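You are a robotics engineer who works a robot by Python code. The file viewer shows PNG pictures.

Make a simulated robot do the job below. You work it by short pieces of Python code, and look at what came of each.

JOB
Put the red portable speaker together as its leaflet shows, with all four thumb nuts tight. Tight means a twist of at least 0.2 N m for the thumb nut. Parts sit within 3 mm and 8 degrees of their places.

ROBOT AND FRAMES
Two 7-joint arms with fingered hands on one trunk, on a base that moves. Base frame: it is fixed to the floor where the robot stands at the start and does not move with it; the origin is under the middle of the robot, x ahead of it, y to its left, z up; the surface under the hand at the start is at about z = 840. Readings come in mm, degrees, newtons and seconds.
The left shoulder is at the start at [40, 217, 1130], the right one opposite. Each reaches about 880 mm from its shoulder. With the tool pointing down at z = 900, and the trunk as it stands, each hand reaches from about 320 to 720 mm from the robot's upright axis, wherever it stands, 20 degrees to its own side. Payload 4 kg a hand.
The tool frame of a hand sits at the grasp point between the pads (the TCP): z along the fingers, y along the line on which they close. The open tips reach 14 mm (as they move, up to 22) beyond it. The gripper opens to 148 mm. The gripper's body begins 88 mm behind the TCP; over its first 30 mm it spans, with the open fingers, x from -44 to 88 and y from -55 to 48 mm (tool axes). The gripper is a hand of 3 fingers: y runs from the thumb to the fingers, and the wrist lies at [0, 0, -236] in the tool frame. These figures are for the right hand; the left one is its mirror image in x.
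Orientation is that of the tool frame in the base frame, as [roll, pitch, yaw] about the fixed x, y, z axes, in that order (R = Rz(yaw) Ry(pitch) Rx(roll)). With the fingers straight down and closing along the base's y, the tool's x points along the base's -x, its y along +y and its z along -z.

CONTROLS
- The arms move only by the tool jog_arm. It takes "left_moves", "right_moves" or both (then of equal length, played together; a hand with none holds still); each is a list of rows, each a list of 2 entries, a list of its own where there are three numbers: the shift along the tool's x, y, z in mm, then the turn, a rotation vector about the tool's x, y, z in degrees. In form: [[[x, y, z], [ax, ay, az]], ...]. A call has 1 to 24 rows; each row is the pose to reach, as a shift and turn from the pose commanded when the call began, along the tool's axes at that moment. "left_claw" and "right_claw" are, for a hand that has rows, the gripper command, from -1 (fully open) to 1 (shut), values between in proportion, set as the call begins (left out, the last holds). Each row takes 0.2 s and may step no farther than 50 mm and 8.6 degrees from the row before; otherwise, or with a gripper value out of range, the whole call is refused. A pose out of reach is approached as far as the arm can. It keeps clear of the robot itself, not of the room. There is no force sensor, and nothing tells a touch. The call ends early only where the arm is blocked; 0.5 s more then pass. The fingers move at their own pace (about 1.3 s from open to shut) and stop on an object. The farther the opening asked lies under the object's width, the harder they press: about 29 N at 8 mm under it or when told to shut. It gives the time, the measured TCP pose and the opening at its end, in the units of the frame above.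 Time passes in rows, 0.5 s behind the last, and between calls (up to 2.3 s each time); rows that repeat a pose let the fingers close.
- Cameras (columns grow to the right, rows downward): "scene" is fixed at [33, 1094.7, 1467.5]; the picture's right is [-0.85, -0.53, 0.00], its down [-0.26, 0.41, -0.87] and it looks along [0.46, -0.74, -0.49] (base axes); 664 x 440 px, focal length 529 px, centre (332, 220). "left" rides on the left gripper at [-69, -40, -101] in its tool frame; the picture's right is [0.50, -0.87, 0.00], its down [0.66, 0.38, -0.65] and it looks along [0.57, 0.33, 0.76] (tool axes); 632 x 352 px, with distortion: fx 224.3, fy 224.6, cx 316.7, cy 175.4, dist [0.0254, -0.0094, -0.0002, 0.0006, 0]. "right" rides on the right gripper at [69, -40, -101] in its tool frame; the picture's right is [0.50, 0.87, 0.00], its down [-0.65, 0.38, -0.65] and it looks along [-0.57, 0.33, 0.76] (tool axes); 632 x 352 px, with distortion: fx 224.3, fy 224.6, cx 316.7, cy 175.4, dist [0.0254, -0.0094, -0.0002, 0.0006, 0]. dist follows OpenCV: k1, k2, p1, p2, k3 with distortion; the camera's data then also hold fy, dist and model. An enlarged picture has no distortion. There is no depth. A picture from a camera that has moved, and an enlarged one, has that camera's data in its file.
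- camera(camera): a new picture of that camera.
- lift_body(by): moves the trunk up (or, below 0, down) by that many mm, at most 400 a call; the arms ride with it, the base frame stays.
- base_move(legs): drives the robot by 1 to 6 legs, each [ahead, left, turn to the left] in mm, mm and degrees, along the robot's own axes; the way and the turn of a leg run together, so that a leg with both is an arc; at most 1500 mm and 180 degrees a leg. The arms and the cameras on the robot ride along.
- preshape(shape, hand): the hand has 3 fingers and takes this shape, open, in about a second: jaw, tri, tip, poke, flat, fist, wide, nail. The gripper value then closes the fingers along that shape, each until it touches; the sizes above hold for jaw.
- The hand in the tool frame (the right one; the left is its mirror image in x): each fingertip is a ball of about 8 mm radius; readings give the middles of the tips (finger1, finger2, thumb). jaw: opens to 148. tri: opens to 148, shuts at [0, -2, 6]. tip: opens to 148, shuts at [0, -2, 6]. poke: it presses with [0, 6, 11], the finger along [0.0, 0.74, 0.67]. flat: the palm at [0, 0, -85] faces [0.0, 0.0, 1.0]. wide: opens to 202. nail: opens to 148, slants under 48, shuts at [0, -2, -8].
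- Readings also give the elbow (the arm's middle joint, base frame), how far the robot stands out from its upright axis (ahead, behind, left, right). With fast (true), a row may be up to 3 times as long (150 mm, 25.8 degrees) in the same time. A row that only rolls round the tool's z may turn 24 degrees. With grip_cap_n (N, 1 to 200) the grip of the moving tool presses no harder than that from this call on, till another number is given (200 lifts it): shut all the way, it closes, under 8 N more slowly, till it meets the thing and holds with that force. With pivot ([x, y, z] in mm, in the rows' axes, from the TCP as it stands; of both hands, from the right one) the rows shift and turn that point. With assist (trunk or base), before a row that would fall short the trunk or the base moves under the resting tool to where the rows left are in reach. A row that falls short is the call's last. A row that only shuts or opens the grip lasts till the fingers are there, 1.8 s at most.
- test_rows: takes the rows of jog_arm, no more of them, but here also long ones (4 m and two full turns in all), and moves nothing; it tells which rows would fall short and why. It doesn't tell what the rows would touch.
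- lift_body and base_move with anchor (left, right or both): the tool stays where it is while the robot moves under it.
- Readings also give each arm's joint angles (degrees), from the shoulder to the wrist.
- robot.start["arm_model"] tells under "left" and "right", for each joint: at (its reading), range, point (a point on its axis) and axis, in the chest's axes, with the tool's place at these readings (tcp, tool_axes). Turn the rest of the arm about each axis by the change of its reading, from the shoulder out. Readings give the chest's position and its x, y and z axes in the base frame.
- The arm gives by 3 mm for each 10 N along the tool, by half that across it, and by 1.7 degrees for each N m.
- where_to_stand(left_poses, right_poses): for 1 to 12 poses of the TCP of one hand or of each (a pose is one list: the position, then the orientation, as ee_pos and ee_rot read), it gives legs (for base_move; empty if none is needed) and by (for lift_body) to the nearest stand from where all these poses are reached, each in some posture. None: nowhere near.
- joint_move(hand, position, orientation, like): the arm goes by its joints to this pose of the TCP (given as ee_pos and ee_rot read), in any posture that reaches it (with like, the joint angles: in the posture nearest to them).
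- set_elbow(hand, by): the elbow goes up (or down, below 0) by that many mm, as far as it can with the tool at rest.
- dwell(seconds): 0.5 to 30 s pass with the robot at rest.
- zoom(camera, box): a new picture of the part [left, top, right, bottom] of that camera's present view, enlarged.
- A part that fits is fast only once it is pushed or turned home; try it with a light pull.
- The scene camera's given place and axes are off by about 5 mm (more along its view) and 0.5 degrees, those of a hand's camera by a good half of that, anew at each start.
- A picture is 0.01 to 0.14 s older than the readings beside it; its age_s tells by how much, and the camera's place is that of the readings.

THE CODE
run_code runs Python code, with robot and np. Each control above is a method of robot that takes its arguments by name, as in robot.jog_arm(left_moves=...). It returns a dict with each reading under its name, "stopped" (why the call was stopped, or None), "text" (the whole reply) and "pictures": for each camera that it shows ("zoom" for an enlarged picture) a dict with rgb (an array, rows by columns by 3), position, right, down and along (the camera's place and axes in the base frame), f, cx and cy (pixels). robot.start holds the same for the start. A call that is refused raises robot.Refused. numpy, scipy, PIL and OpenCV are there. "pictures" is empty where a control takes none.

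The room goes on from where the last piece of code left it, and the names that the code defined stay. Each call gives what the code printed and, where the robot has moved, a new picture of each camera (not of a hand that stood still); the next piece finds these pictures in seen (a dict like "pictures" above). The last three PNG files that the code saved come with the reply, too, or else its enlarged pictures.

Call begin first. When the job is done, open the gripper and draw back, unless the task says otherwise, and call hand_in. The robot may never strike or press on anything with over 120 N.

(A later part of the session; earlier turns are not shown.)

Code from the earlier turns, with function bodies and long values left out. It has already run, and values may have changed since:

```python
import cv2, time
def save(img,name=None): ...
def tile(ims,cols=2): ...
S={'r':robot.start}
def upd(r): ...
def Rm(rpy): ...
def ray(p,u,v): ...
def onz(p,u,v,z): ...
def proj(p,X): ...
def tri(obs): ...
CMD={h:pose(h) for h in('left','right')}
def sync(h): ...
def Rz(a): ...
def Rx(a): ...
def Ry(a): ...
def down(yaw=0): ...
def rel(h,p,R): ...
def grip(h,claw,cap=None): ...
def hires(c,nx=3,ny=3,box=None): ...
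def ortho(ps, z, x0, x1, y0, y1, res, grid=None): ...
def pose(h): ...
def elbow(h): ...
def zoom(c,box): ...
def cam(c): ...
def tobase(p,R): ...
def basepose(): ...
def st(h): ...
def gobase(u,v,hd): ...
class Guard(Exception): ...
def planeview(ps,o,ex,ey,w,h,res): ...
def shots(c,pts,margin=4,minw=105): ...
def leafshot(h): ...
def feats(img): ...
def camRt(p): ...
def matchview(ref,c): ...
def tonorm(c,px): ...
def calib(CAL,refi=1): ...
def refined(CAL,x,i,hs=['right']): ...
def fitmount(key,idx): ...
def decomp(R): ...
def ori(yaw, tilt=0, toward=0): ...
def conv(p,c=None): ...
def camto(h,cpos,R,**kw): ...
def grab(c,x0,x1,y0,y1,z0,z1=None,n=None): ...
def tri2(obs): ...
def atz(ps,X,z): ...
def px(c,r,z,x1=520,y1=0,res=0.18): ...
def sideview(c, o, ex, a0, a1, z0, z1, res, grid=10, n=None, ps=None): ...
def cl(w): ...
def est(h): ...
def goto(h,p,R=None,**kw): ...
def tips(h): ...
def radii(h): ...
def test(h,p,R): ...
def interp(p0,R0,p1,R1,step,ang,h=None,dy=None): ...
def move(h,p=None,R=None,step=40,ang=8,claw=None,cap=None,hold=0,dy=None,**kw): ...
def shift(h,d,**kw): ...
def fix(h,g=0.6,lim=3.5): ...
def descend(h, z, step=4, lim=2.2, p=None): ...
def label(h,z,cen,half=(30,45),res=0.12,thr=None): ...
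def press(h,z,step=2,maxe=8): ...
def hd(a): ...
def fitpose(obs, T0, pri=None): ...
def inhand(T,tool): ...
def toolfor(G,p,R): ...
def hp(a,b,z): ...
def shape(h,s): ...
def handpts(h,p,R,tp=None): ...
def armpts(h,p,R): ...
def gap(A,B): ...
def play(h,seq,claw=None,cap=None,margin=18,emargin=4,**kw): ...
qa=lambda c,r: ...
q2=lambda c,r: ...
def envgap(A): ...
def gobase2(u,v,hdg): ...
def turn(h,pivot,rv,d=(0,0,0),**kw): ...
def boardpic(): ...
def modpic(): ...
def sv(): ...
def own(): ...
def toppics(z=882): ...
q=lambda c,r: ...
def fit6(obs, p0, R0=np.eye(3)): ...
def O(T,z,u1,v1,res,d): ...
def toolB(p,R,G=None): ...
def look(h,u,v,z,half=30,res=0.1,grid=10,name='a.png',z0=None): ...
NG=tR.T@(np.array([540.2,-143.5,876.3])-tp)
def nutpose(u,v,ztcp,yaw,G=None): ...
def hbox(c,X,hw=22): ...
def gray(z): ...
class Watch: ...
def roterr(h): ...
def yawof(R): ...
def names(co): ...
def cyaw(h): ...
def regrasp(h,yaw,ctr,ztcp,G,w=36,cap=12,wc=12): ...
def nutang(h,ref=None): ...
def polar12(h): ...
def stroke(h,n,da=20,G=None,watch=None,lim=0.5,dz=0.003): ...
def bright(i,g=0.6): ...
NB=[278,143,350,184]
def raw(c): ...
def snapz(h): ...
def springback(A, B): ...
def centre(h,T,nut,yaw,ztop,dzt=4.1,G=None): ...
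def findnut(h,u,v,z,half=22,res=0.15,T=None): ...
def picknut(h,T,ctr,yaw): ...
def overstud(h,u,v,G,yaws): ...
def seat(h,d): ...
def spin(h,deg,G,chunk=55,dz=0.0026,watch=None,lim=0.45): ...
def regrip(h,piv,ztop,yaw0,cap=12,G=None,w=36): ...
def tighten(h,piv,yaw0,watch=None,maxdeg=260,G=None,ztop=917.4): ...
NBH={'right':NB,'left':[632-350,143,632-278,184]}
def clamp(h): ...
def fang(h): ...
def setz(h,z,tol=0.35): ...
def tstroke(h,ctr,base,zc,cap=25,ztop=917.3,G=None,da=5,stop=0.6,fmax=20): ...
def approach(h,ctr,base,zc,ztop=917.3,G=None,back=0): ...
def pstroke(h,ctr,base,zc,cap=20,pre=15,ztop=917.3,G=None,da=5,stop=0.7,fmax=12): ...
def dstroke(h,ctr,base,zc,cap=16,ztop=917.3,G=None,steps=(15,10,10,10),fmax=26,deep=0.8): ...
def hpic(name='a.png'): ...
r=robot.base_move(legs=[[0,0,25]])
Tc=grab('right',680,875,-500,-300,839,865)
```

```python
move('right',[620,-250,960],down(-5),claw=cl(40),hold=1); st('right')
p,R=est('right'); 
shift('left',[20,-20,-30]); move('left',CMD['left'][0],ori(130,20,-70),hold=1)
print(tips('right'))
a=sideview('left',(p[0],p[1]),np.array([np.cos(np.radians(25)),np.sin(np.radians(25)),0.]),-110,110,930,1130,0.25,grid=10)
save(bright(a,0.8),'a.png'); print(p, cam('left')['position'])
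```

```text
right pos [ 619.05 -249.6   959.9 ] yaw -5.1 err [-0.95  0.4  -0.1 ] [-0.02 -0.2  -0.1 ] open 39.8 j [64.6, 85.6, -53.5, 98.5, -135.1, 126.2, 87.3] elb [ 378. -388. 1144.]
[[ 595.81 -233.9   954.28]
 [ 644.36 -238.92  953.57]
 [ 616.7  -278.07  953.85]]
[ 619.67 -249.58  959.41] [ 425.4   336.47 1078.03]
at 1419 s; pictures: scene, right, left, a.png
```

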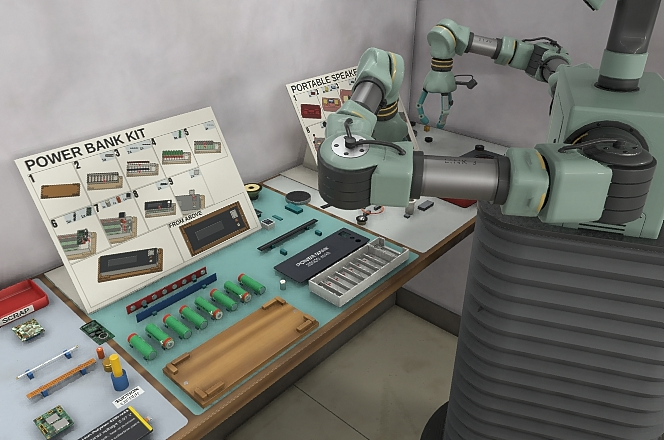

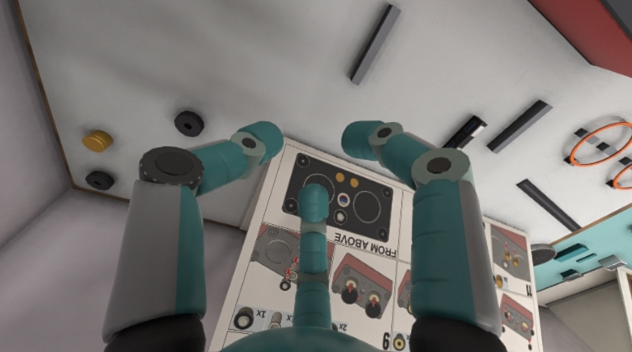

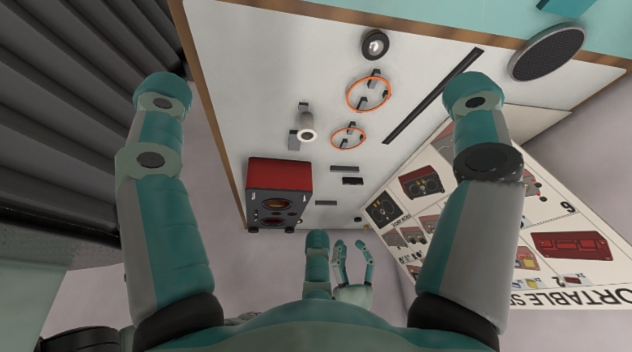

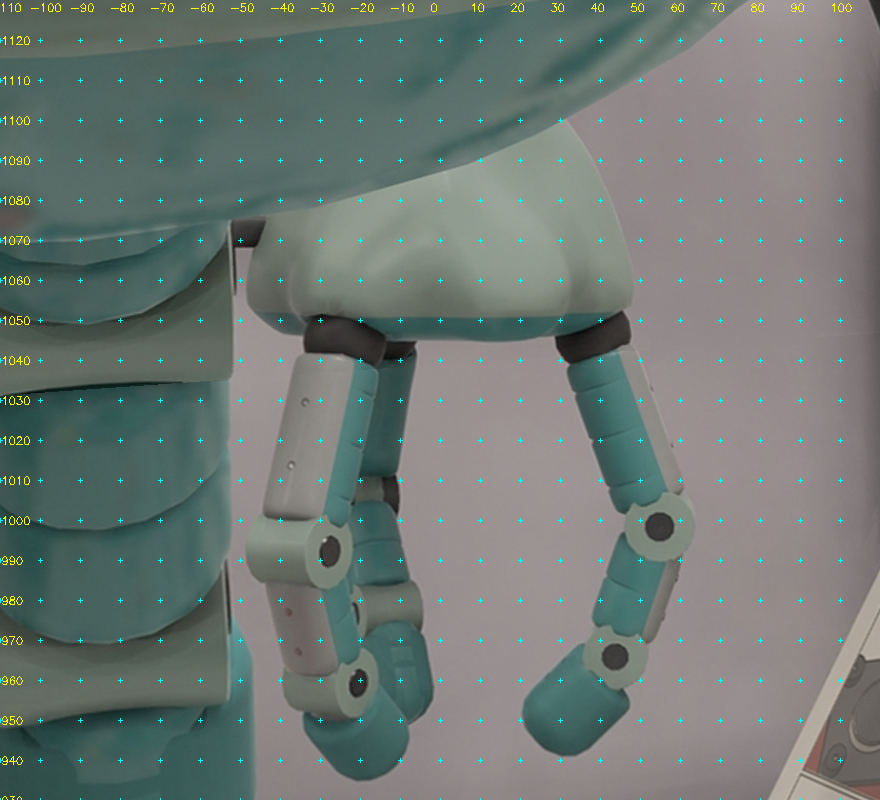

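```python
def pinchpose(h,P,heading,tilt,rv):
    R=ori(heading-30 if h=='right' else heading-150,tilt,heading)
    m=np.array([0.433*rv*(1 if h=='right' else -1),-0.25*rv,6.5])
    return np.asarray(P,float)-R@m,R
def finepts(h,p,R,w):
    rv=12+w/2; out=[]
    for a in (30,150,-90):
        e=np.array([np.cos(np.radians(a))*(1 if h=='right' else -1),np.sin(np.radians(a)),0])
        for r,z,rad in ((rv,6.5,10.5),(rv+8,2,9),(rv+12,-7,9),(47+w/5,-39,10),(40,-85,11)):
            out.append((p+R@(e*r+[0,0,z]),rad))
    return out
def wallgap(h,p,R,w):
    P=finepts(h,p,R,w)
    return dict(side=round(min(x[1]-r+491.5 for x,r in P),1),back=round(min(878.6-x[0]-r for x,r in P),1),bench=round(min(x[2]-r-839 for x,r in P),1))
KN=np.array([767.9,-443.8])
pk,Rk=pinchpose('right',[*KN,850.8],-45,30,23.5)
print(pk,wallgap('right',pk,Rk,34),envgap(handpts('right',pk,Rk)))
pD,RD=pinchpose('right',[832.9,-448.6,850.8],-45,42,26.6)
print(pD,wallgap('right',pD,RD,40))
move('right',[690,-345,950],ori(-75,15,-45),claw=cl(34),cap=10)
print(test('right',pk,Rk)); print(test('right',pD,RD))
move('right',pk+[-25,25,45],Rk,step=25,hold=1); fix('right'); st('right')
T,im=look('right',790,-440,853,half=70,res=0.2,grid=10,name=None,z0=839); save(bright(im),'a.png'); print(T[0]['position'],T[0]['tool'][0])
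```

```text
[ 772.8 -448.7  862.3] {'side': np.float64(10.4), 'back': np.float64(73.4), 'bench': np.float64(-0.1)} {'side wall': np.float64(19.469141305687344), 'back wall': np.float64(72.43602805078251), 'leaflet': np.float64(66.27198431613547), 'leaflet2': np.float64(702.5753371272776)}
[ 836.81 -452.51  864.53] {'side': np.float64(8.0), 'back': np.float64(10.8), 'bench': np.float64(-0.5)}
every row is in reach
right fingertips at the last pose, as now bent (base frame): [[697.0, -556.0, 851.0], [698.0, -596.0, 870.0], [661.0, -582.0, 851.0]]
every row is in reach
right fingertips at the last pose, as now bent (base frame): [[761.0, -573.0, 852.0], [760.0, -609.0, 877.0], [725.0, -599.0, 852.0]]
right pos [ 747.15 -423.29  907.9 ] yaw -71.6 err [0.28 0.64 0.41] [0.07 0.02 0.03] open 33.0 j [48.9, 83.6, -49.1, 75.7, -146.9, 88.8, 158.2] elb [ 385. -382. 1126.]
[ 662.17 -336.15  953.63] [ 746.26 -424.08  907.62]
at 1424 s; pictures: scene, right, a.png
```

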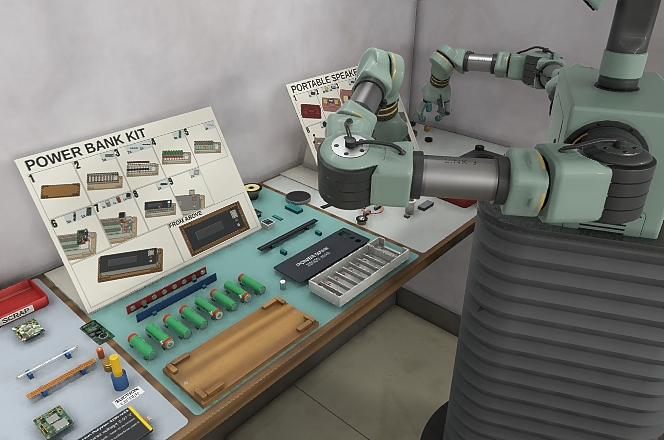

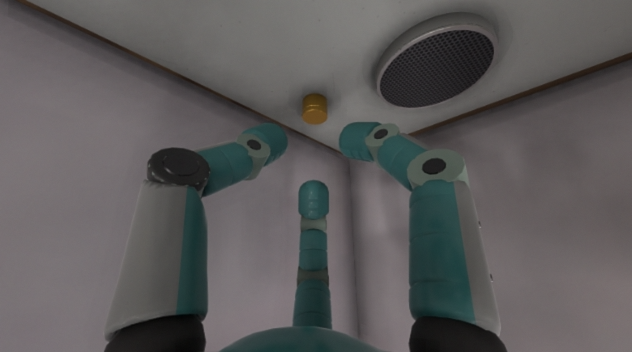

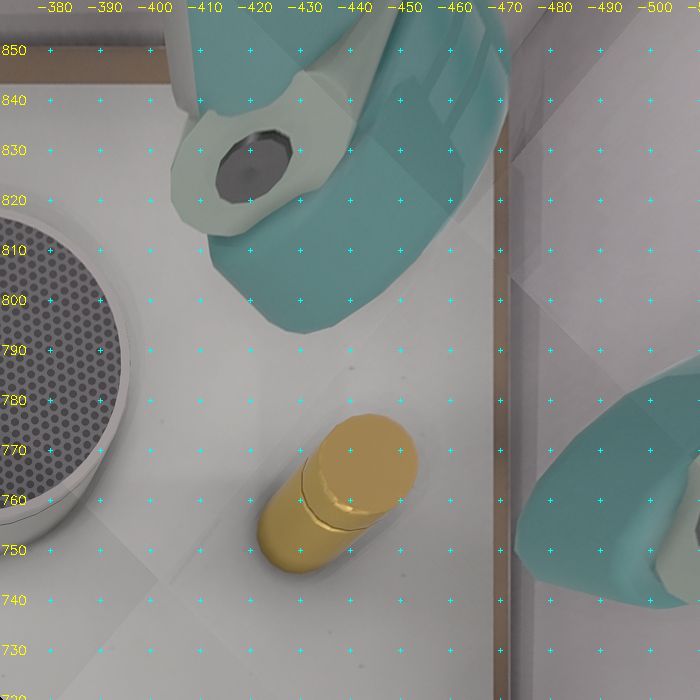

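```python
def pinchpick(h,T,P,heading,tilt,rv,w,wc,cap=8):
    pk,Rk=pinchpose(h,P,heading,tilt,rv)
    off=CMD[h][0]-T[0]['tool'][0]; pk=pk+off
    move(h,pk+[0,0,22],Rk,step=15,claw=cl(w),cap=7)
    move(h,pk+[0,0,6],step=8,hold=1)
    descend(h,pk[2]-1.0,step=1.8,lim=1.8)
    e=est(h)[0][2]-CMD[h][0][2]
    print('z',est(h)[0].round(1),'err',round(e,1),tips(h)[:,2])
    if e>1.0: shift(h,[0,0,e-0.5])
    grip(h,cl(wc),cap=6); move(h,hold=2); grip(h,cl(wc-4),cap=cap); move(h,hold=1)
    st(h); print(radii(h),fang(h).round())
pinchpick('right',T,[767.5,-443.6,850.8],-45,30,23.5,32,10)
zk0=est('right')[0][2]
shift('right',[-3,3,14],step=5,hold=1); print(radii('right'))
save(bright(zoom('right',[250,100,380,172])['rgb']),'a.png')
```

```text
contact [(866.4, 1.9)] [0.39 0.42 1.87] [-0.2  -0.14  0.05]
z [ 774.2 -448.1  866.8] err 0.4 [854.82 873.35 854.96]
right pos [ 774.  -447.7  866.7] yaw -71.4 err [0.99 0.64 0.27] [-0.22 -0.13  0.13] open 16.9 j [48.1, 76.8, -48.0, 61.0, -146.0, 80.7, 153.3] elb [ 409. -364. 1095.]
[15.6  7.  16. ] [4. 6. 3.]
[ 9.4  9.6 11.3]
at 1432 s; pictures: scene, right, a.png
```

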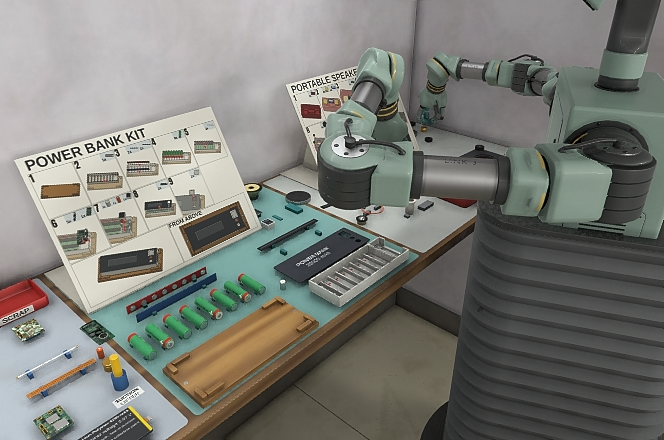

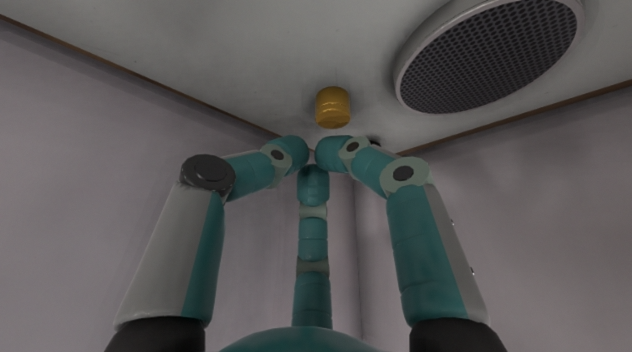

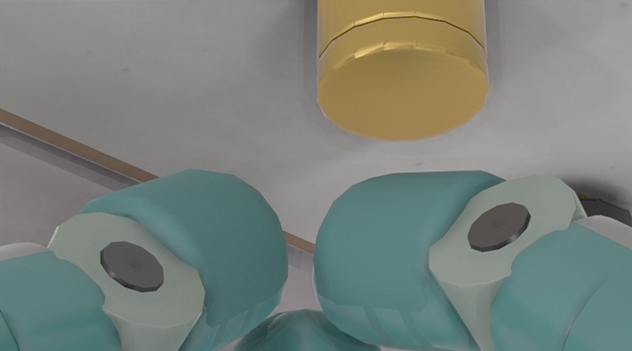

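```python
shift('right',[-15,15,25],step=12,claw=cl(34),cap=10,hold=1); fix('right'); st('right')
T,im=look('right',765,-430,853,half=40,res=0.125,grid=10,name=None,z0=839); save(bright(im),'a.png'); print(T[0]['position'],T[0]['tool'][0])
```

```text
right pos [ 757.3  -430.74  903.7 ] yaw -71.4 err [ 1.85  0.08 -1.1 ] [-0.09 -0.07  0.12] open 31.3 j [49.2, 81.9, -48.2, 72.2, -147.6, 88.0, 156.1] elb [ 393. -378. 1119.]
[ 671.4  -343.06  949.66] [ 755.74 -431.14  904.38]
at 1433 s; pictures: scene, right, a.png
```

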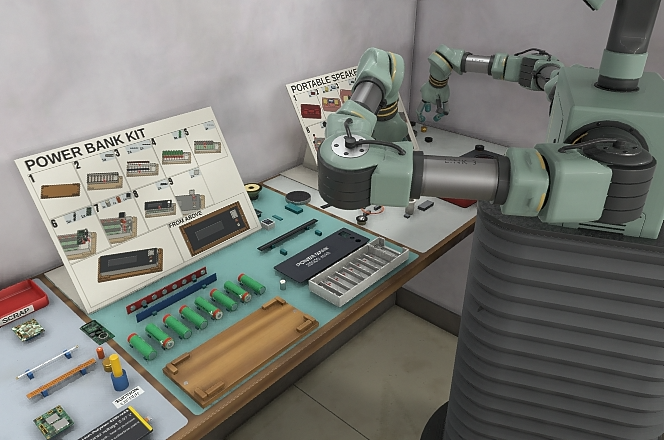

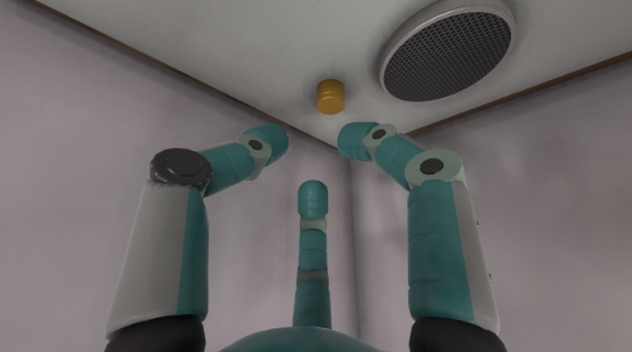

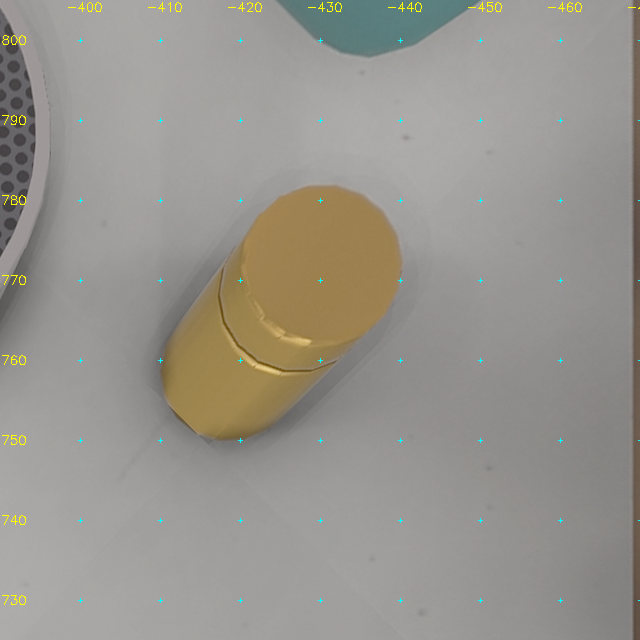

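```python
def pinchpick(h,T,P,heading,tilt,rv,w,wc,cap=8,fwd=1.0):
    P=np.array(P,float)+fwd*np.r_[np.cos(np.radians(heading)),np.sin(np.radians(heading)),0]
    pk,Rk=pinchpose(h,P,heading,tilt,rv)
    off=CMD[h][0]-T[0]['tool'][0]; zt=pk[2]; pk=pk+off
    move(h,pk+[0,0,22],Rk,step=15,claw=cl(w),cap=7)
    move(h,pk+[0,0,6],step=8,hold=1)
    descend(h,pk[2],step=2,lim=3.2)
    print('z',est(h)[0].round(1),'want',round(zt,1),'err',(pose(h)[0]-CMD[h][0]).round(1),tips(h)[:,2])
    assert est(h)[0][2]<zt+2.2
    if est(h)[0][2]>zt+0.5: shift(h,[0,0,-1])
    grip(h,cl(wc),cap=6); move(h,hold=2); grip(h,cl(wc-4),cap=cap); move(h,hold=1)
    st(h); print(radii(h),fang(h).round(),tips(h)[:,2])
    save(bright(zoom(h,[250,100,380,172])['rgb']),'b.png')
pinchpick('right',T,[772,-430.2,850.8],-57,30,23.5,30,14)
zk0=est('right')[0][2]
shift('right',[-2,2,14],step=5,hold=1); print(radii('right'))
save(bright(zoom('right',[250,100,380,172])['rgb']),'a.png')
```

```text
descended [(866.7, -0.2), (864.7, 0.5), (862.7, 1.6)]
z [ 776.1 -435.6  864.2] want 862.3 err [1.1 1.4 1.6] [852.73 870.65 853.2 ]
right pos [ 777.71 -434.76  862.8 ] yaw -83.5 err [1.69 1.77 1.08] [0.06 0.27 0.06] open 18.7 j [52.7, 71.7, -48.6, 57.9, -156.5, 90.7, 160.6] elb [ 428. -340. 1080.]
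[16.6  5.8 16.8] [  4. -12.  -0.] [854.85 864.92 853.29]
[15.8  5.8 16.8]
at 1442 s; pictures: scene, right, b.png, a.png
```

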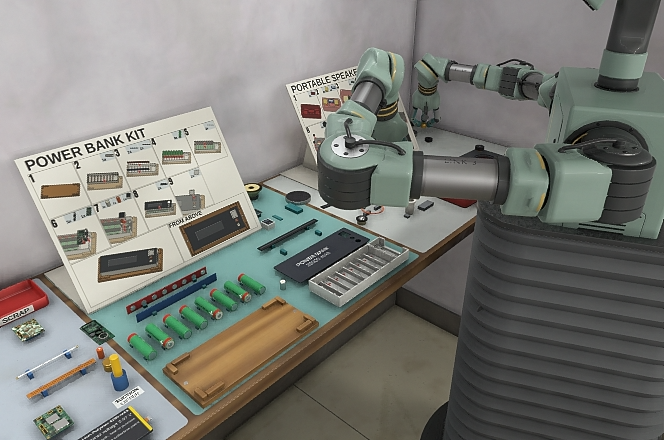

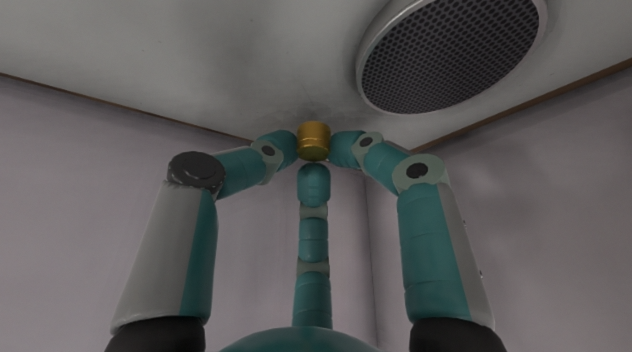

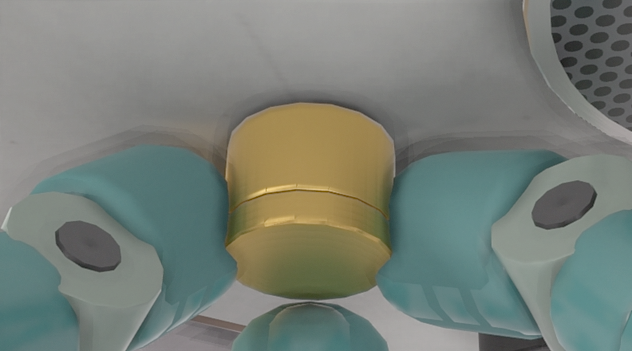

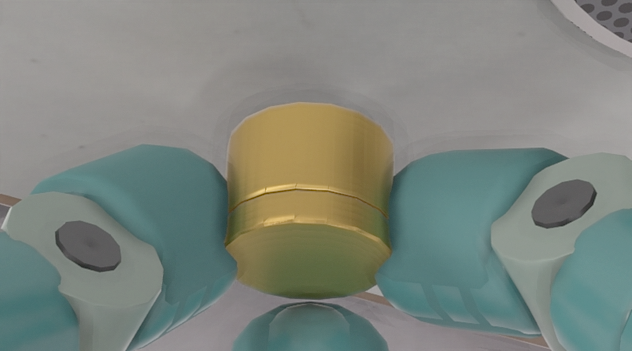

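```python
def setdown(h,z0,w):
    # lower until the held part stands, z0 = TCP height when it stood before
    setz(h,z0+3,tol=0.8); 
    for i in range(4):
        shift(h,[0,0,-1.2])
        if est(h)[0][2]<z0+0.3: break
    print('down at',est(h)[0].round(1),'pick z',round(z0,1))
    grip(h,cl(w),cap=6); move(h,hold=1)
shift('right',[-10,10,20],step=10)
p=CMD['right'][0].copy()
move('right',[660,-327,p[2]],step=14,hold=1); st('right'); print(radii('right'))
shift('right',[0,0,-22],step=8,hold=1)
save(bright(zoom('right',[250,100,380,172])['rgb']),'b.png')
setdown('right',zk0,36)
shift('right',[0,0,35],step=10,hold=1)
T,im=look('right',657,-322,853,half=40,res=0.125,grid=10,name=None,z0=839); save(bright(im),'a.png'); print(T[0]['position'],T[0]['tool'][0])
```

```text
TEXT: ['right hand out of reach, approached as far as the arm can: row 1 (row 1: joint 5, 7 at its end (1 is at the shoulder); short by 15.0 mm and 1.0 degrees)']
right pos [ 690.41 -354.29  897.9 ] yaw -83.6 err [ 30.41 -27.29   2.18] [0.56 0.54 0.13] open 18.7 j [27.8, 82.3, -27.8, 95.9, -162.3, 111.2, 174.2] elb [ 377. -388. 1103.]
Traceback (most recent call last):
  File "code177", line 11, in <module>
    move('right',[660,-327,p[2]],step=14,hold=1); st('right'); print(radii('right'))
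    ~~~~^^^^^^^^^^^^^^^^^^^^^^^^^^^^^^^^^^^^^^^^
  File "code25", line 18, in move
    return play(h,seq,claw,cap,**kw)
  File "code51", line 36, in play
    return _play(h,seq,claw,cap,**kw)
  File "code13", line 25, in play
    st(h);sync(h); raise Guard('fell short')
                   ^^^^^^^^^^^^^^^^^^^^^^^^^
Guard: fell short
at 1446 s; pictures: scene, right
```

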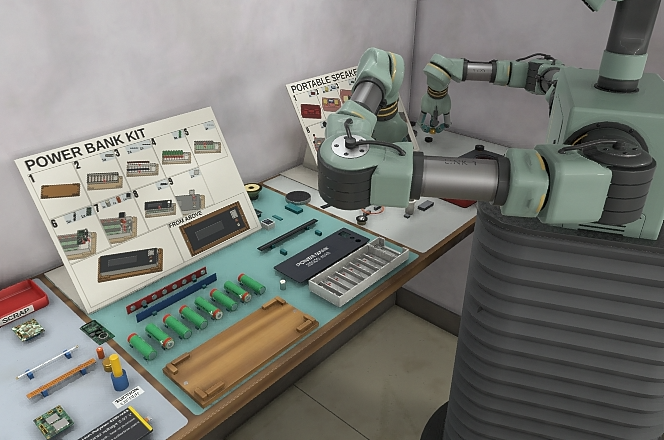

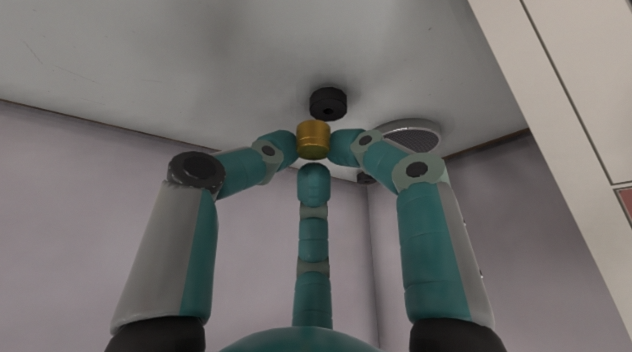

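```python
Rn=ori(-70,30,-40)
move('right',[690,-350,897],Rn,ang=5)
print(test('right',[638,-294,897],Rn))
move('right',[638,-294,897],Rn,step=14,hold=1); fix('right'); st('right'); print(radii('right'))
shift('right',[0,0,-22],step=8,hold=1)
save(bright(zoom('right',[250,100,380,172])['rgb']),'b.png')
setdown('right',zk0,36)
shift('right',[0,0,35],step=10,hold=1)
T,im=look('right',634,-290,853,half=40,res=0.125,grid=10,name=None,z0=839); save(bright(im),'a.png'); print(T[0]['position'],T[0]['tool'][0])
```

```text
every row is in reach
right fingertips at the last pose, as now bent (base frame): [[586.0, -387.0, 886.0], [582.0, -404.0, 898.0], [564.0, -406.0, 887.0]]
right pos [ 655.97 -312.13  894.8 ] yaw -66.3 err [ 0.63  0.53 -2.2 ] [-0.16  0.05  0.25] open 18.5 j [-20.9, 81.5, 19.0, 112.2, -162.1, 106.4, 170.2] elb [ 338. -407. 1101.]
Traceback (most recent call last):
  File "code178", line 4, in <module>
    move('right',[638,-294,897],Rn,step=14,hold=1); fix('right'); st('right'); print(radii('right'))
    ~~~~^^^^^^^^^^^^^^^^^^^^^^^^^^^^^^^^^^^^^^^^^^
  File "code25", line 18, in move
    return play(h,seq,claw,cap,**kw)
  File "code51", line 36, in play
    return _play(h,seq,claw,cap,**kw)
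  File "code13", line 29, in play
    if h=='right' and e2<-405 and e2<ev-2: st(h); raise Guard('elbow near wall')
                                                  ^^^^^^^^^^^^^^^^^^^^^^^^^^^^^^
Guard: elbow near wall
at 1451 s; pictures: scene, right
```

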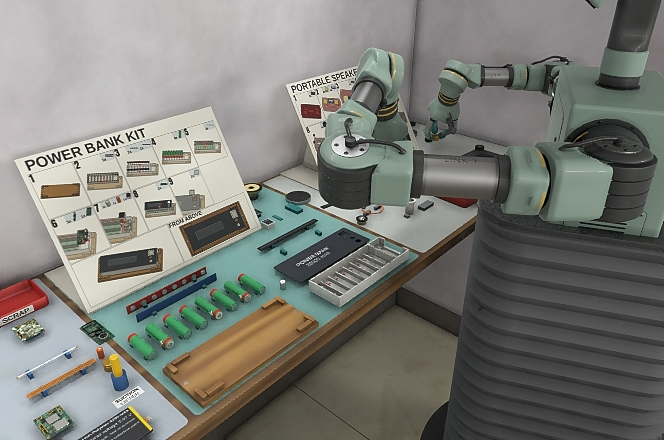

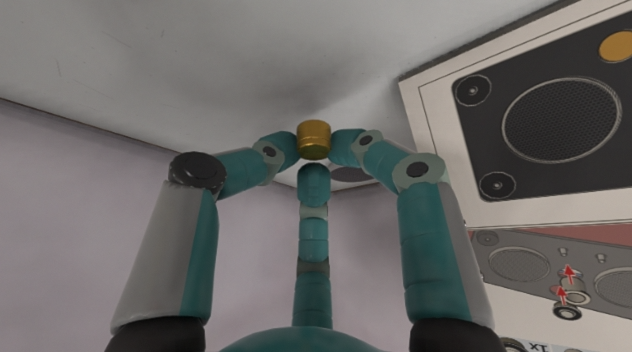

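```python
print(CMD['right'][0]); sync('right')
def nudge(h,d,step=6,hold=1):
    # short move without the elbow guard (checked by hand)
    p,R=CMD[h]; d=np.array(d,float); n=int(np.ceil(np.linalg.norm(d)/step))
    rows=[[list(R.T@d*(i+1)/n),[0,0,0]] for i in range(n)]; rows+=[rows[-1]]*hold
    r=robot.jog_arm(**{h+'_moves':rows}); upd(r); CMD[h]=(p+d,R) if isinstance(CMD[h],tuple) else [p+d,R]
    if r['stopped']: print(r['stopped'])
nudge('right',[-2,0,-20]); st('right')
for i in range(9):
    nudge('right',[0,0,-1.5],hold=0)
    if est('right')[0][2]<zk0+0.4 or est('right')[0][2]-CMD['right'][0][2]>3.5: break
print(est('right')[0],zk0,CMD['right'][0])
save(bright(zoom('right',[250,100,380,172])['rgb']),'b.png')
grip('right',cl(30),cap=6); move('right',hold=1)
nudge('right',[0,0,30]); nudge('right',[25,0,20]); st('right')
T,im=look('right',652,-309,853,half=40,res=0.125,grid=10,name=None,z0=839); save(bright(im),'a.png'); print(T[0]['position'],T[0]['tool'][0])
```

```text
[ 655.33 -312.67  897.  ]
right pos [ 653.56 -311.75  875.9 ] yaw -66.3 err [-0.4   0.39  1.1 ] [0. 0. 0.] open 18.5 j [-19.5, 80.8, 14.6, 111.9, -162.6, 103.5, 172.9] elb [ 338. -406. 1096.]
[ 652.69 -313.38  862.27] 861.8868303747688 [ 653.97 -312.13  861.3 ]
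right pos [ 678.38 -312.55  913.1 ] yaw -66.3 err [-0.59 -0.41  1.8 ] [-0.03  0.09 -0.04] open 30.0 j [1.7, 86.2, -4.8, 107.3, -156.3, 101.8, 172.4] elb [ 360. -398. 1133.]
[ 586.6  -233.65  958.27] [ 678.34 -313.8   912.66]
at 1462 s; pictures: scene, right, b.png, a.png
```

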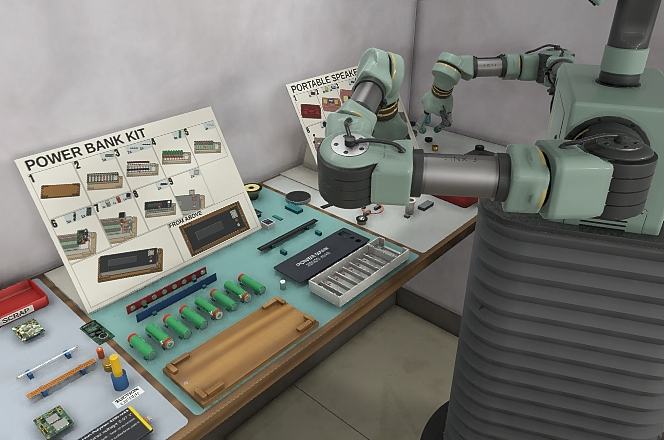

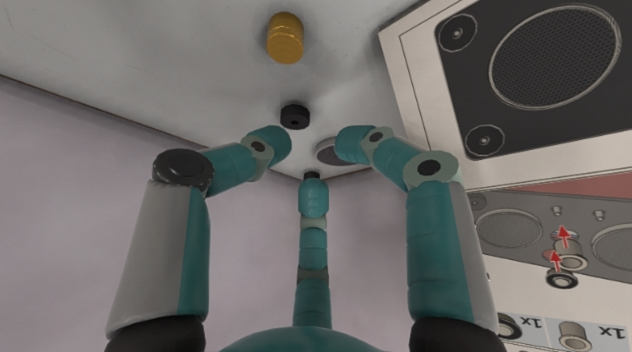

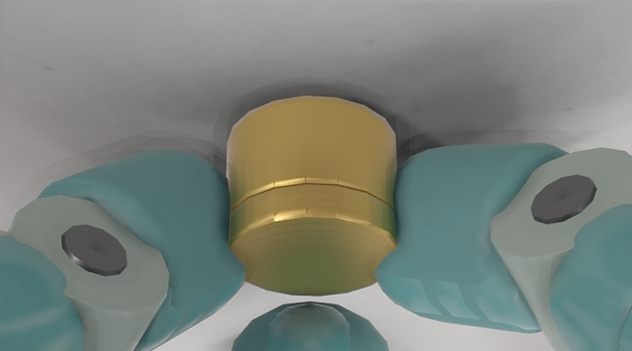

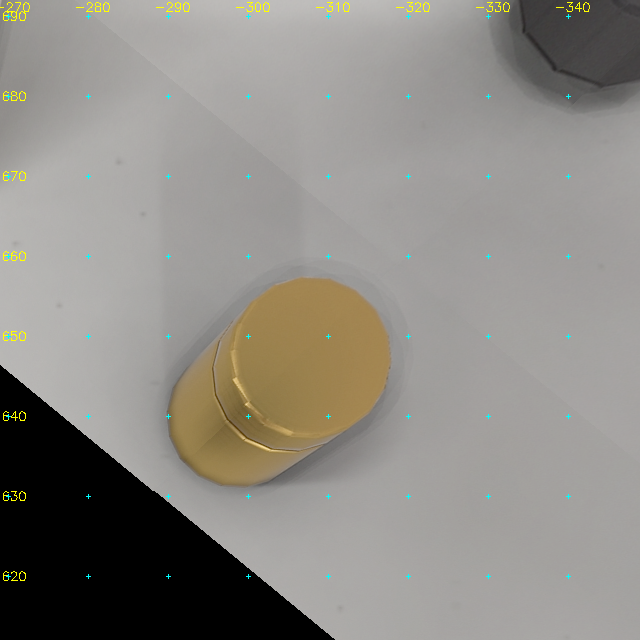

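```python
KNOB1=np.array([647.3,-307.7])
move('right',[702,-350,935],ori(-55,15,-40),step=15,ang=5)
move('right',[702.3,-354,930],down(-19.5),claw=cl(42),cap=10,ang=6)
move('right',[702.3,-354,888],hold=1,step=20); fix('right'); st('right')
ctr,th,sc,T,o=findnut('right',702.3,-354,852.7); print(ctr,th,sc)
assert sc>0.7
NG3,o2=picknut('right',T,ctr,th-30)
save(np.hstack([o,o2]),'a.png')
```

```text
right pos [ 702.22 -355.05  887.8 ] yaw -19.6 err [-0.08 -0.76  0.13] [-0.01 -0.01 -0.01] open 42.0 j [50.4, 74.2, -38.0, 60.9, -145.6, 118.8, 75.2] elb [ 422. -353. 1106.]
[ 701.35 -354.5 ] 9.0 0.96
descended [(863.7, 0.2), (861.4, 0.6), (859.0, 0.0), (856.7, 0.0)]
right pos [ 699.71 -354.08  858.3 ] yaw -20.7 err [-1.64  0.23  1.58] [0.04 0.09 0.3 ] open 24.2 j [45.2, 73.1, -35.9, 60.1, -142.9, 113.6, 78.8] elb [ 414. -353. 1092.]
[18.8 18.8 18.2]
in hand [0.43 0.59 4.91] 4.5 0.86 [18.8 18.8 18.2]
at 1478 s; pictures: scene, right, a.png
```

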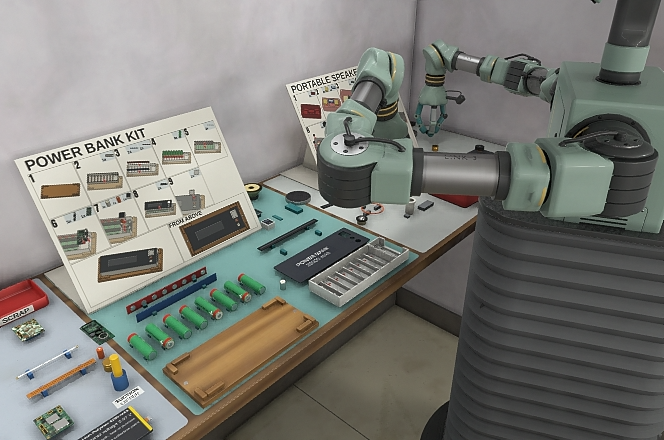

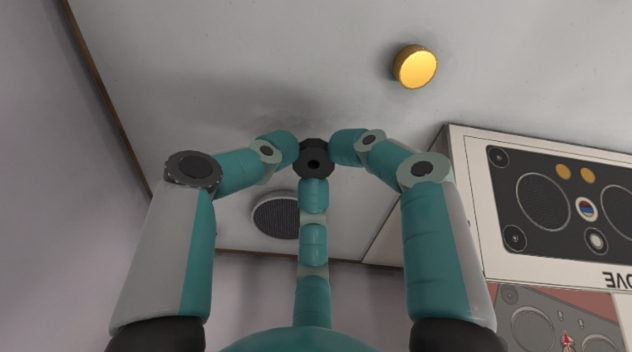

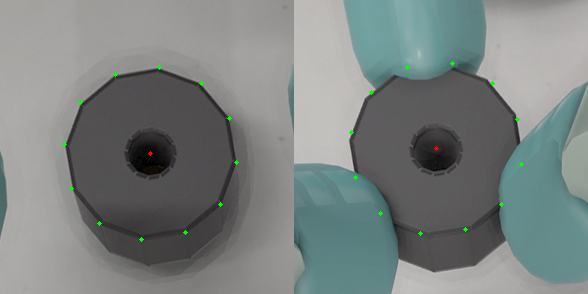

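```python
shift('right',[0,0,40],step=20)
move('right',[640,-290,960],down(0),step=25)
move('right',[610,-130,960],down(40),step=25)
s=hp(45.3,101.1,0); print(s)
move('right',[s[0],s[1],960],down(100),step=25); st('right')
j=S['r']['right_joint angles'][6]+100; print('j7 zero at yaw',j)
Ts=overstud('right',s[0],s[1],NG3,[j-20,j+150])
```

```text
[479.73 -40.53   0.  ]
right pos [477.91 -40.02 959.9 ] yaw 100.1 err [-1.82  0.51 -0.1 ] [0.28 0.15 0.1 ] open 23.4 j [67.8, 65.9, -53.2, 137.3, -135.7, 136.9, 32.3] elb [ 462. -309. 1113.]
j7 zero at yaw 132.3
nut axis [477.51 -39.83 952.1 ]
right pos [478.53 -39.5  957.4 ] yaw 112.3 err [-0.26 -0.01  1.19] [ 0.    0.01 -0.03] open 23.4 j [69.1, 66.3, -56.0, 137.3, -134.7, 134.4, 21.7] elb [ 462. -308. 1113.]
nut axis [479.01 -40.94 949.58]
right pos [478.86 -41.38 955.2 ] yaw -77.8 err [ 0.05 -0.06  0.51] [ 0.01  0.02 -0.01] open 24.1 j [89.7, 69.5, -81.6, 137.5, -123.9, 117.7, -138.8] elb [ 459. -318. 1165.]
at 1494 s; pictures: scene, right, a.png
```

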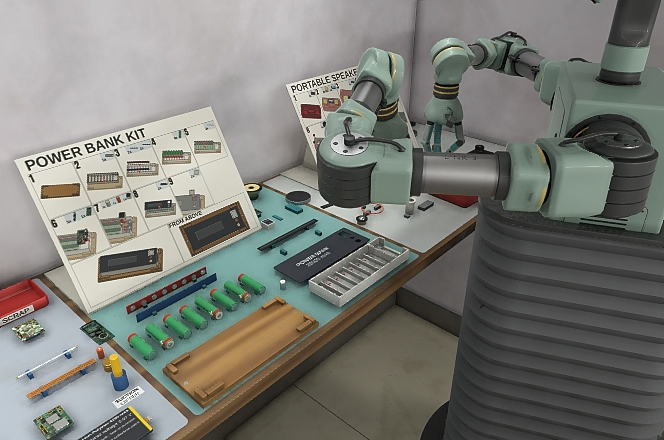

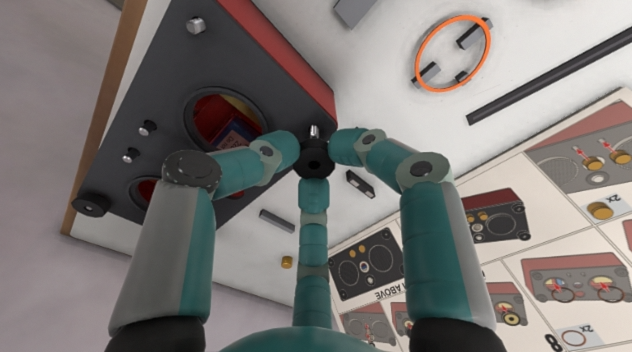

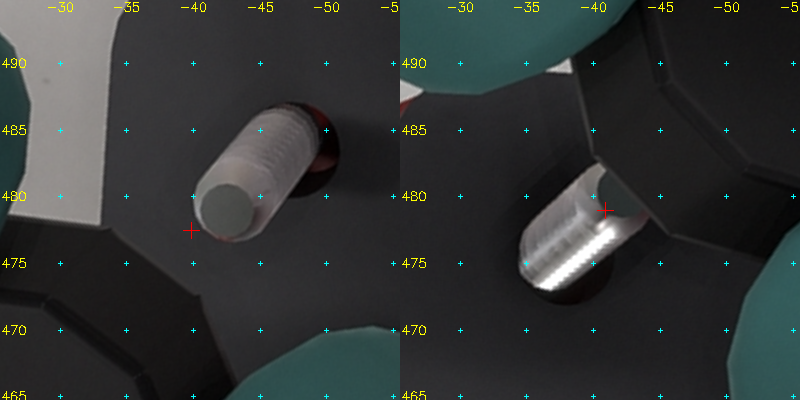

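```python
seat('right',(0.9,-1.45))
z=zoom('right',NB)
a=sideview('left',(480,-42),np.array([1,0,0.]),-30,30,895,945,0.14,grid=5)
save(bright(np.hstack([z['rgb'],cv2.resize(a,(422,z['rgb'].shape[0]))])),'a.png')
```

```text
0.5 [(934.7, [-0.5, -0.1, 0.3]), (932.7, [-0.2, -0.8, 2.0]), (930.7, [-0.3, -1.3, 2.2]), (928.7, [-0.7, -0.4, 1.7]), (926.7, [0.3, -0.2, 0.5]), (925.7, [-0.2, -0.2, 0.6]), (924.7, [-0.1, -0.3, 1.1]), (923.7, [1.0, -0.3, 3.5])]
right pos [480.68 -43.08 927.2 ] yaw -77.8 err [ 0.98 -0.32  3.51] [ 0.01  0.02 -0.01] open 23.9 j [85.2, 70.3, -83.4, 137.6, -127.0, 113.2, -137.3] elb [ 457. -323. 1150.]
[18.8 17.  16.8]
at 1500 s; pictures: scene, right, a.png
```

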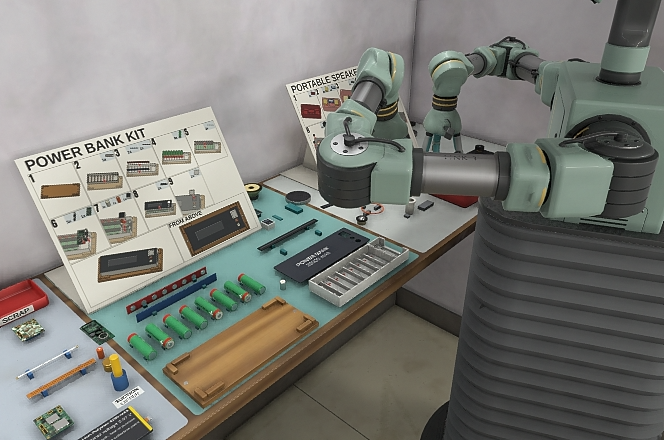

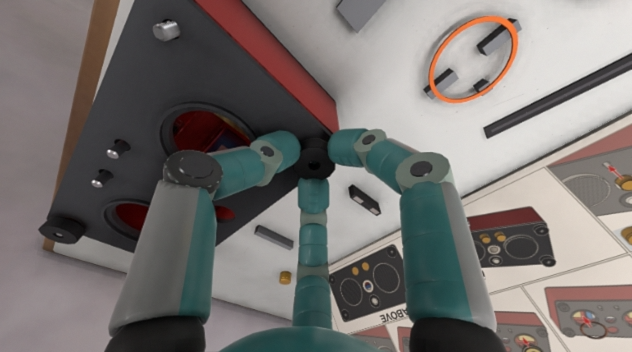

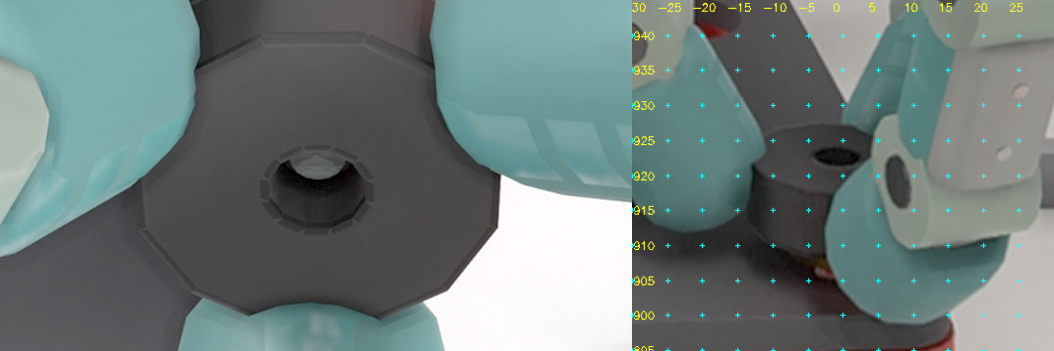

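```python
def rundown(h,G,y0,y1,zb=0.5):
    e=est(h)[0][2]-CMD[h][0][2]
    shift(h,[0,0,max(0,e-1.3)])
    first=(cyaw(h)-y1)%360
    piv,tot=spin(h,first,G); outs=[]
    if tot<first-1: return piv,tot
    for k in range(2):
        yaw,o=regrip(h,piv,920.1+zb-tot/360*0.95,y0,w=40); outs.append(o)
        n=min(yaw-y1,1000-tot)
        piv,dn=spin(h,n,NG,chunk=55 if k==0 else 35,dz=0.0026 if k==0 else 0.001); tot+=dn
        if dn<n-1: break
    print('turned',tot); st(h)
    outs.append(cv2.resize(bright(zoom(h,NBH[h])['rgb']),(526,outs[0].shape[0])))
    save(np.hstack(outs),'a.png')
    return piv,tot
piv,tot=rundown('right',NG3,296,-30)
```

```text
[(55, -0.2, 0.0, 0.0, 1.4), (110, -0.1, 0.8, 0.0, 0.4), (165, -0.1, 0.8, 0.0, 0.5), (220, -0.0, 1.4, 0.0, 1.1), (275, -0.1, 1.5, 0.0, 0.9), (312, -0.0, 1.4, 0.0, 0.9)]
regrip [480.6 -42.9] 3.0 0.91 yaw 273.0 [18.1 18.5 16.9] [-0.8 -0.5  1.4]
[(55, -0.1, 0.7, 0.0, 0.6), (110, -0.1, 0.9, 0.0, 0.3), (165, -0.1, 0.9, 0.0, 0.9), (220, 0.0, 0.9, 0.0, 1.1), (275, -0.0, 1.2, 0.0, 1.0), (303, -0.0, 0.9, 0.0, 1.3)]
regrip [481.9 -42.3] 1.5 0.91 yaw 301.5 [17.8 17.3 17.1] [ 0.4 -0.6  0.2]
[(35, -0.0, 1.3, 0.0, 1.6), (70, 0.1, 0.3, 0.0, 0.4), (105, -0.2, 0.7, 0.0, 0.7), (140, -0.0, 0.7, 0.0, 1.3), (175, -0.1, 0.7, 0.0, 0.8), (210, -0.2, 0.8, 0.0, 1.2), (245, -0.0, 0.8, 0.0, 1.4), (280, 0.0, 1.3, 0.0, 1.6), (315, 0.1, 1.3, 0.0, 1.7), (332, 0.2, 1.3, 0.0, 1.8)]
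turned 946.7096011146796
right pos [482.86 -42.19 922.  ] yaw -29.8 err [1.72 0.31 0.49] [ 0.16 -0.32  0.2 ] open 19.2 j [51.3, 63.6, -42.5, 137.5, -148.1, 141.3, 156.0] elb [ 452. -307. 1064.]
at 1555 s; pictures: scene, right, a.png
```

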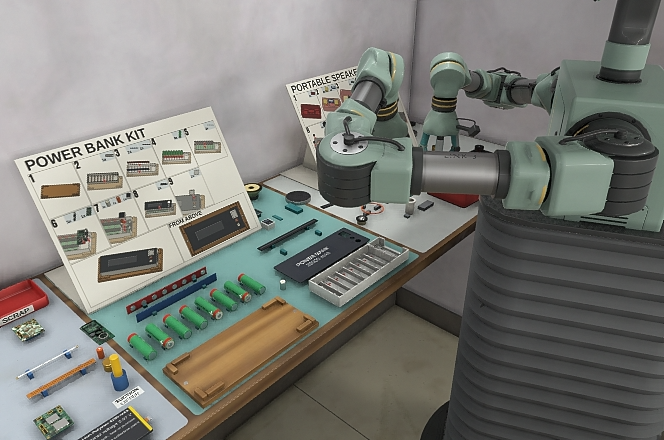

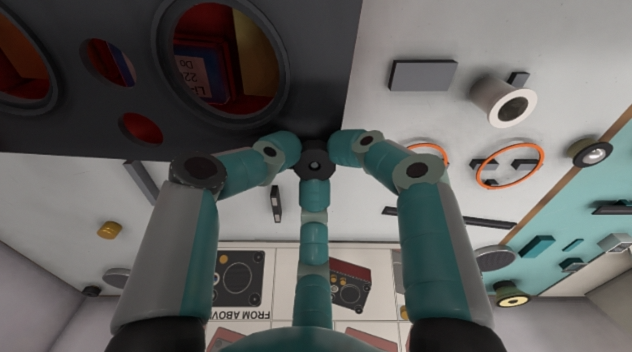

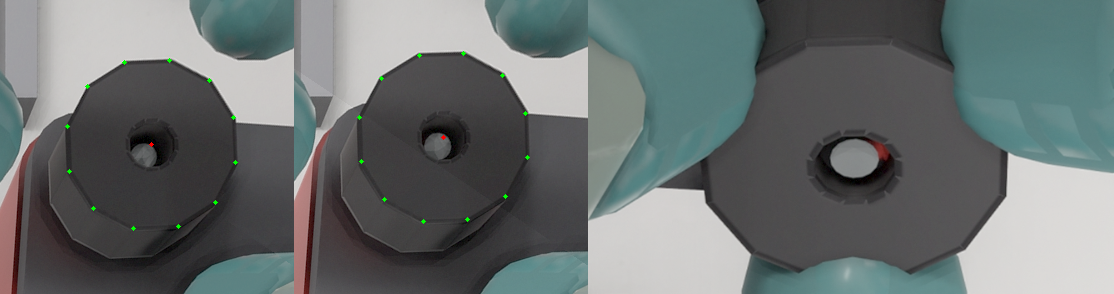

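```python
def dstroke(h,ctr,base,zc,cap=14,ztop=917.3,G=None,steps=(15,15,12,12,12),fmax=24,wX=None):
    G=NG if G is None else G
    c,th,yaw=approach(h,ctr,base,zc,ztop,G); b=0.5*roterr(h)[2]-0.03
    grip(h,cl(14),cap=6); grip(h,cl(6),cap=cap)
    if est(h)[0][2]>zc+1.0: shift(h,[0,0,-min(1.5,est(h)[0][2]-zc-0.5)])
    piv=CMD[h][0]+CMD[h][1]@G; z0=est(h)[0][2]; e0=pose(h)[0]-CMD[h][0]; r0=radii(h); sg=1 if h=='right' else -1
    wt=Watch('left',wX,hw=12) if wX is not None else None
    print('grip',c.round(1),th,'yaw',yaw,'z',round(z0,1),e0.round(1),r0,fang(h).round())
    pics=[zoom(h,NBH[h])['rgb']]; y=yaw
    for da in steps:
        if y-da<base-76: break
        turn(h,piv,np.array([0,0,-float(da)]),ang=5); y-=da
        re=roterr(h)[2]-b; e=pose(h)[0]-CMD[h][0]-e0; r=radii(h); dz=est(h)[0][2]-z0; f=fang(h)*sg
        w=wt.d()[0] if wt else np.zeros(2)
        print('  ',round(yaw-y),'twist',round(re,1),'side',round(np.linalg.norm(e[:2]),1),'dz',round(dz,1),r,f.round(),w)
        pics.append(zoom(h,NBH[h])['rgb'])
        if re>=0.9 or np.linalg.norm(e[:2])>3.5 or dz>2.5 or r.mean()<r0.mean()-2 or -f[:2].mean()>fmax or np.abs(w).max()>3.5: print('END'); break
    A=snapz(h); grip(h,cl(42),cap=12); move(h,hold=2); B=snapz(h)
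    sb=springback(A,B); tq=round(-sb[0][5]/1.7,2)
    shift(h,[0,0,17],step=6,hold=1)
    c2,th2,sc,T,o2=findnut(h,c[0],c[1],ztop,half=25)
    print('springback',sb[0],'torque',tq,'| nut now',c2.round(1),th2,'was',th,'hand turned',round(yaw-y))
    PICS.append([bright(cv2.resize(p_,(230,128))) for p_ in pics]+[np.zeros((128,230,3),np.uint8)]*(6-len(pics)))
    save(np.vstack([np.hstack(r_) for r_ in PICS[-5:]]),'a.png')
    return c2,tq
PICS=[]
grip('right',cl(42),cap=12); shift('right',[0,0,17],step=6)
move('right',CMD['right'][0].copy(),down(160),ang=24,dy=190)
cL=piv[:2].copy()
for k in range(4):
    cL,tq=dstroke('right',cL,167.5,921.9,ztop=917.7,wX=[376,-236.5,912])
    if tq>=0.25: break
```

```text
grip [481.5 -41.2] 1.5 yaw 151.5 z 921.9 [ 1.9 -0.  -0.5] [17.1 15.9 14.6] [-0.  2. -2.]
   15 twist 0.3 side 0.3 dz 0.1 [17.6 15.9 14.6] [ 0.  2. -2.] [0. 0.]
   30 twist 0.3 side 0.3 dz -0.2 [17.6 15.9 14.6] [ 0.  2. -2.] [-0.18  0.  ]
   42 twist 0.2 side 0.2 dz 0.4 [17.6 15.9 15.7] [ 0.  2. -3.] [-0.18  0.  ]
   54 twist -0.1 side 0.1 dz 0.3 [16.1 14.4 15.7] [ 1.  2. -3.] [-0.18  0.18]
springback [ 0.05 -0.21  0.77 -0.03  0.08  0.01] torque -0.01 | nut now [482.2 -41.9] 7.5 was 1.5 hand turned 54
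grip [481.5 -42.7] 7.5 yaw 157.5 z 921.5 [ 1.2 -0.8  0.1] [15.5 15.7 14.6] [ 0. -1. -0.]
   15 twist 0.2 side 0.2 dz 0.5 [15.5 15.7 15.2] [ 0. -1.  0.] [0. 0.]
   30 twist -0.1 side 0.5 dz 0.3 [15.5 15.7 15.2] [ 0. -1.  0.] [0. 0.]
   42 twist -0.1 side 0.6 dz 0.1 [14.3 14.7 13.8] [ 5.  1. -2.] [ 0.   -0.18]
   54 twist 0.3 side 0.5 dz 0.2 [14.6 15.9 13.8] [-0.  0. -2.] [0. 0.]
   66 twist -0.1 side 0.6 dz 0.5 [14.6 15.9 13.8] [-0.  0. -2.] [-0.18  0.  ]
springback [-0.05 -0.2   0.52 -0.01 -0.01  0.01] torque -0.01 | nut now [482.3 -42.5] 3.0 was 7.5 hand turned 66
grip [481.8 -43.5] 3.0 yaw 153.0 z 921.2 [ 0.5  1.1 -0.4] [15.2 14.5 13.9] [-2.  0.  1.]
   15 twist -0.2 side 0.2 dz 0.4 [15.2 13.8 13.9] [-2. -4.  1.] [-0.18  0.  ]
   30 twist -0.2 side 1.8 dz 0.2 [16.1 14.4 13.9] [4. 2. 1.] [-0.18  0.  ]
   42 twist 0.0 side 1.6 dz -0.0 [15.2 14.3 13.9] [-1. -5.  1.] [-0.18  0.  ]
   54 twist 0.3 side 1.7 dz 0.7 [15.2 14.3 13.9] [-1. -5.  1.] [-0.18  0.  ]
springback [-0.26 -0.31  0.48 -0.02  0.03 -0.21] torque 0.12 | nut now [482.9 -42.8] 13.5 was 3.0 hand turned 54
grip [482.8 -44.1] 13.5 yaw 163.5 z 921.5 [ 0.1  0.4 -0.4] [16.3 15.2 16. ] [-0. -2.  1.]
   15 twist 0.0 side 1.0 dz -0.2 [16.  14.9 16. ] [-6. -6.  1.] [0. 0.]
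   30 twist 0.2 side 0.9 dz -0.2 [17.2 14.9 16. ] [-2. -3.  1.] [0. 0.]
   42 twist 0.4 side 1.1 dz 0.4 [15.3 14.9 16. ] [-3. -3.  1.] [-0.18  0.  ]
   54 twist 0.5 side 1.1 dz 0.0 [15.3 14.9 16.5] [-3. -3. -0.] [-0.18  0.  ]
   66 twist 0.5 side 1.0 dz 0.2 [15.3 14.9 16.5] [-3. -3. -0.] [-0.18  0.  ]
springback [-0.33 -0.27  0.51 -0.04  0.06 -0.36] torque 0.21 | nut now [484.3 -44.1] -12.0 was 13.5 hand turned 66
at 1619 s; pictures: scene, right, a.png
```

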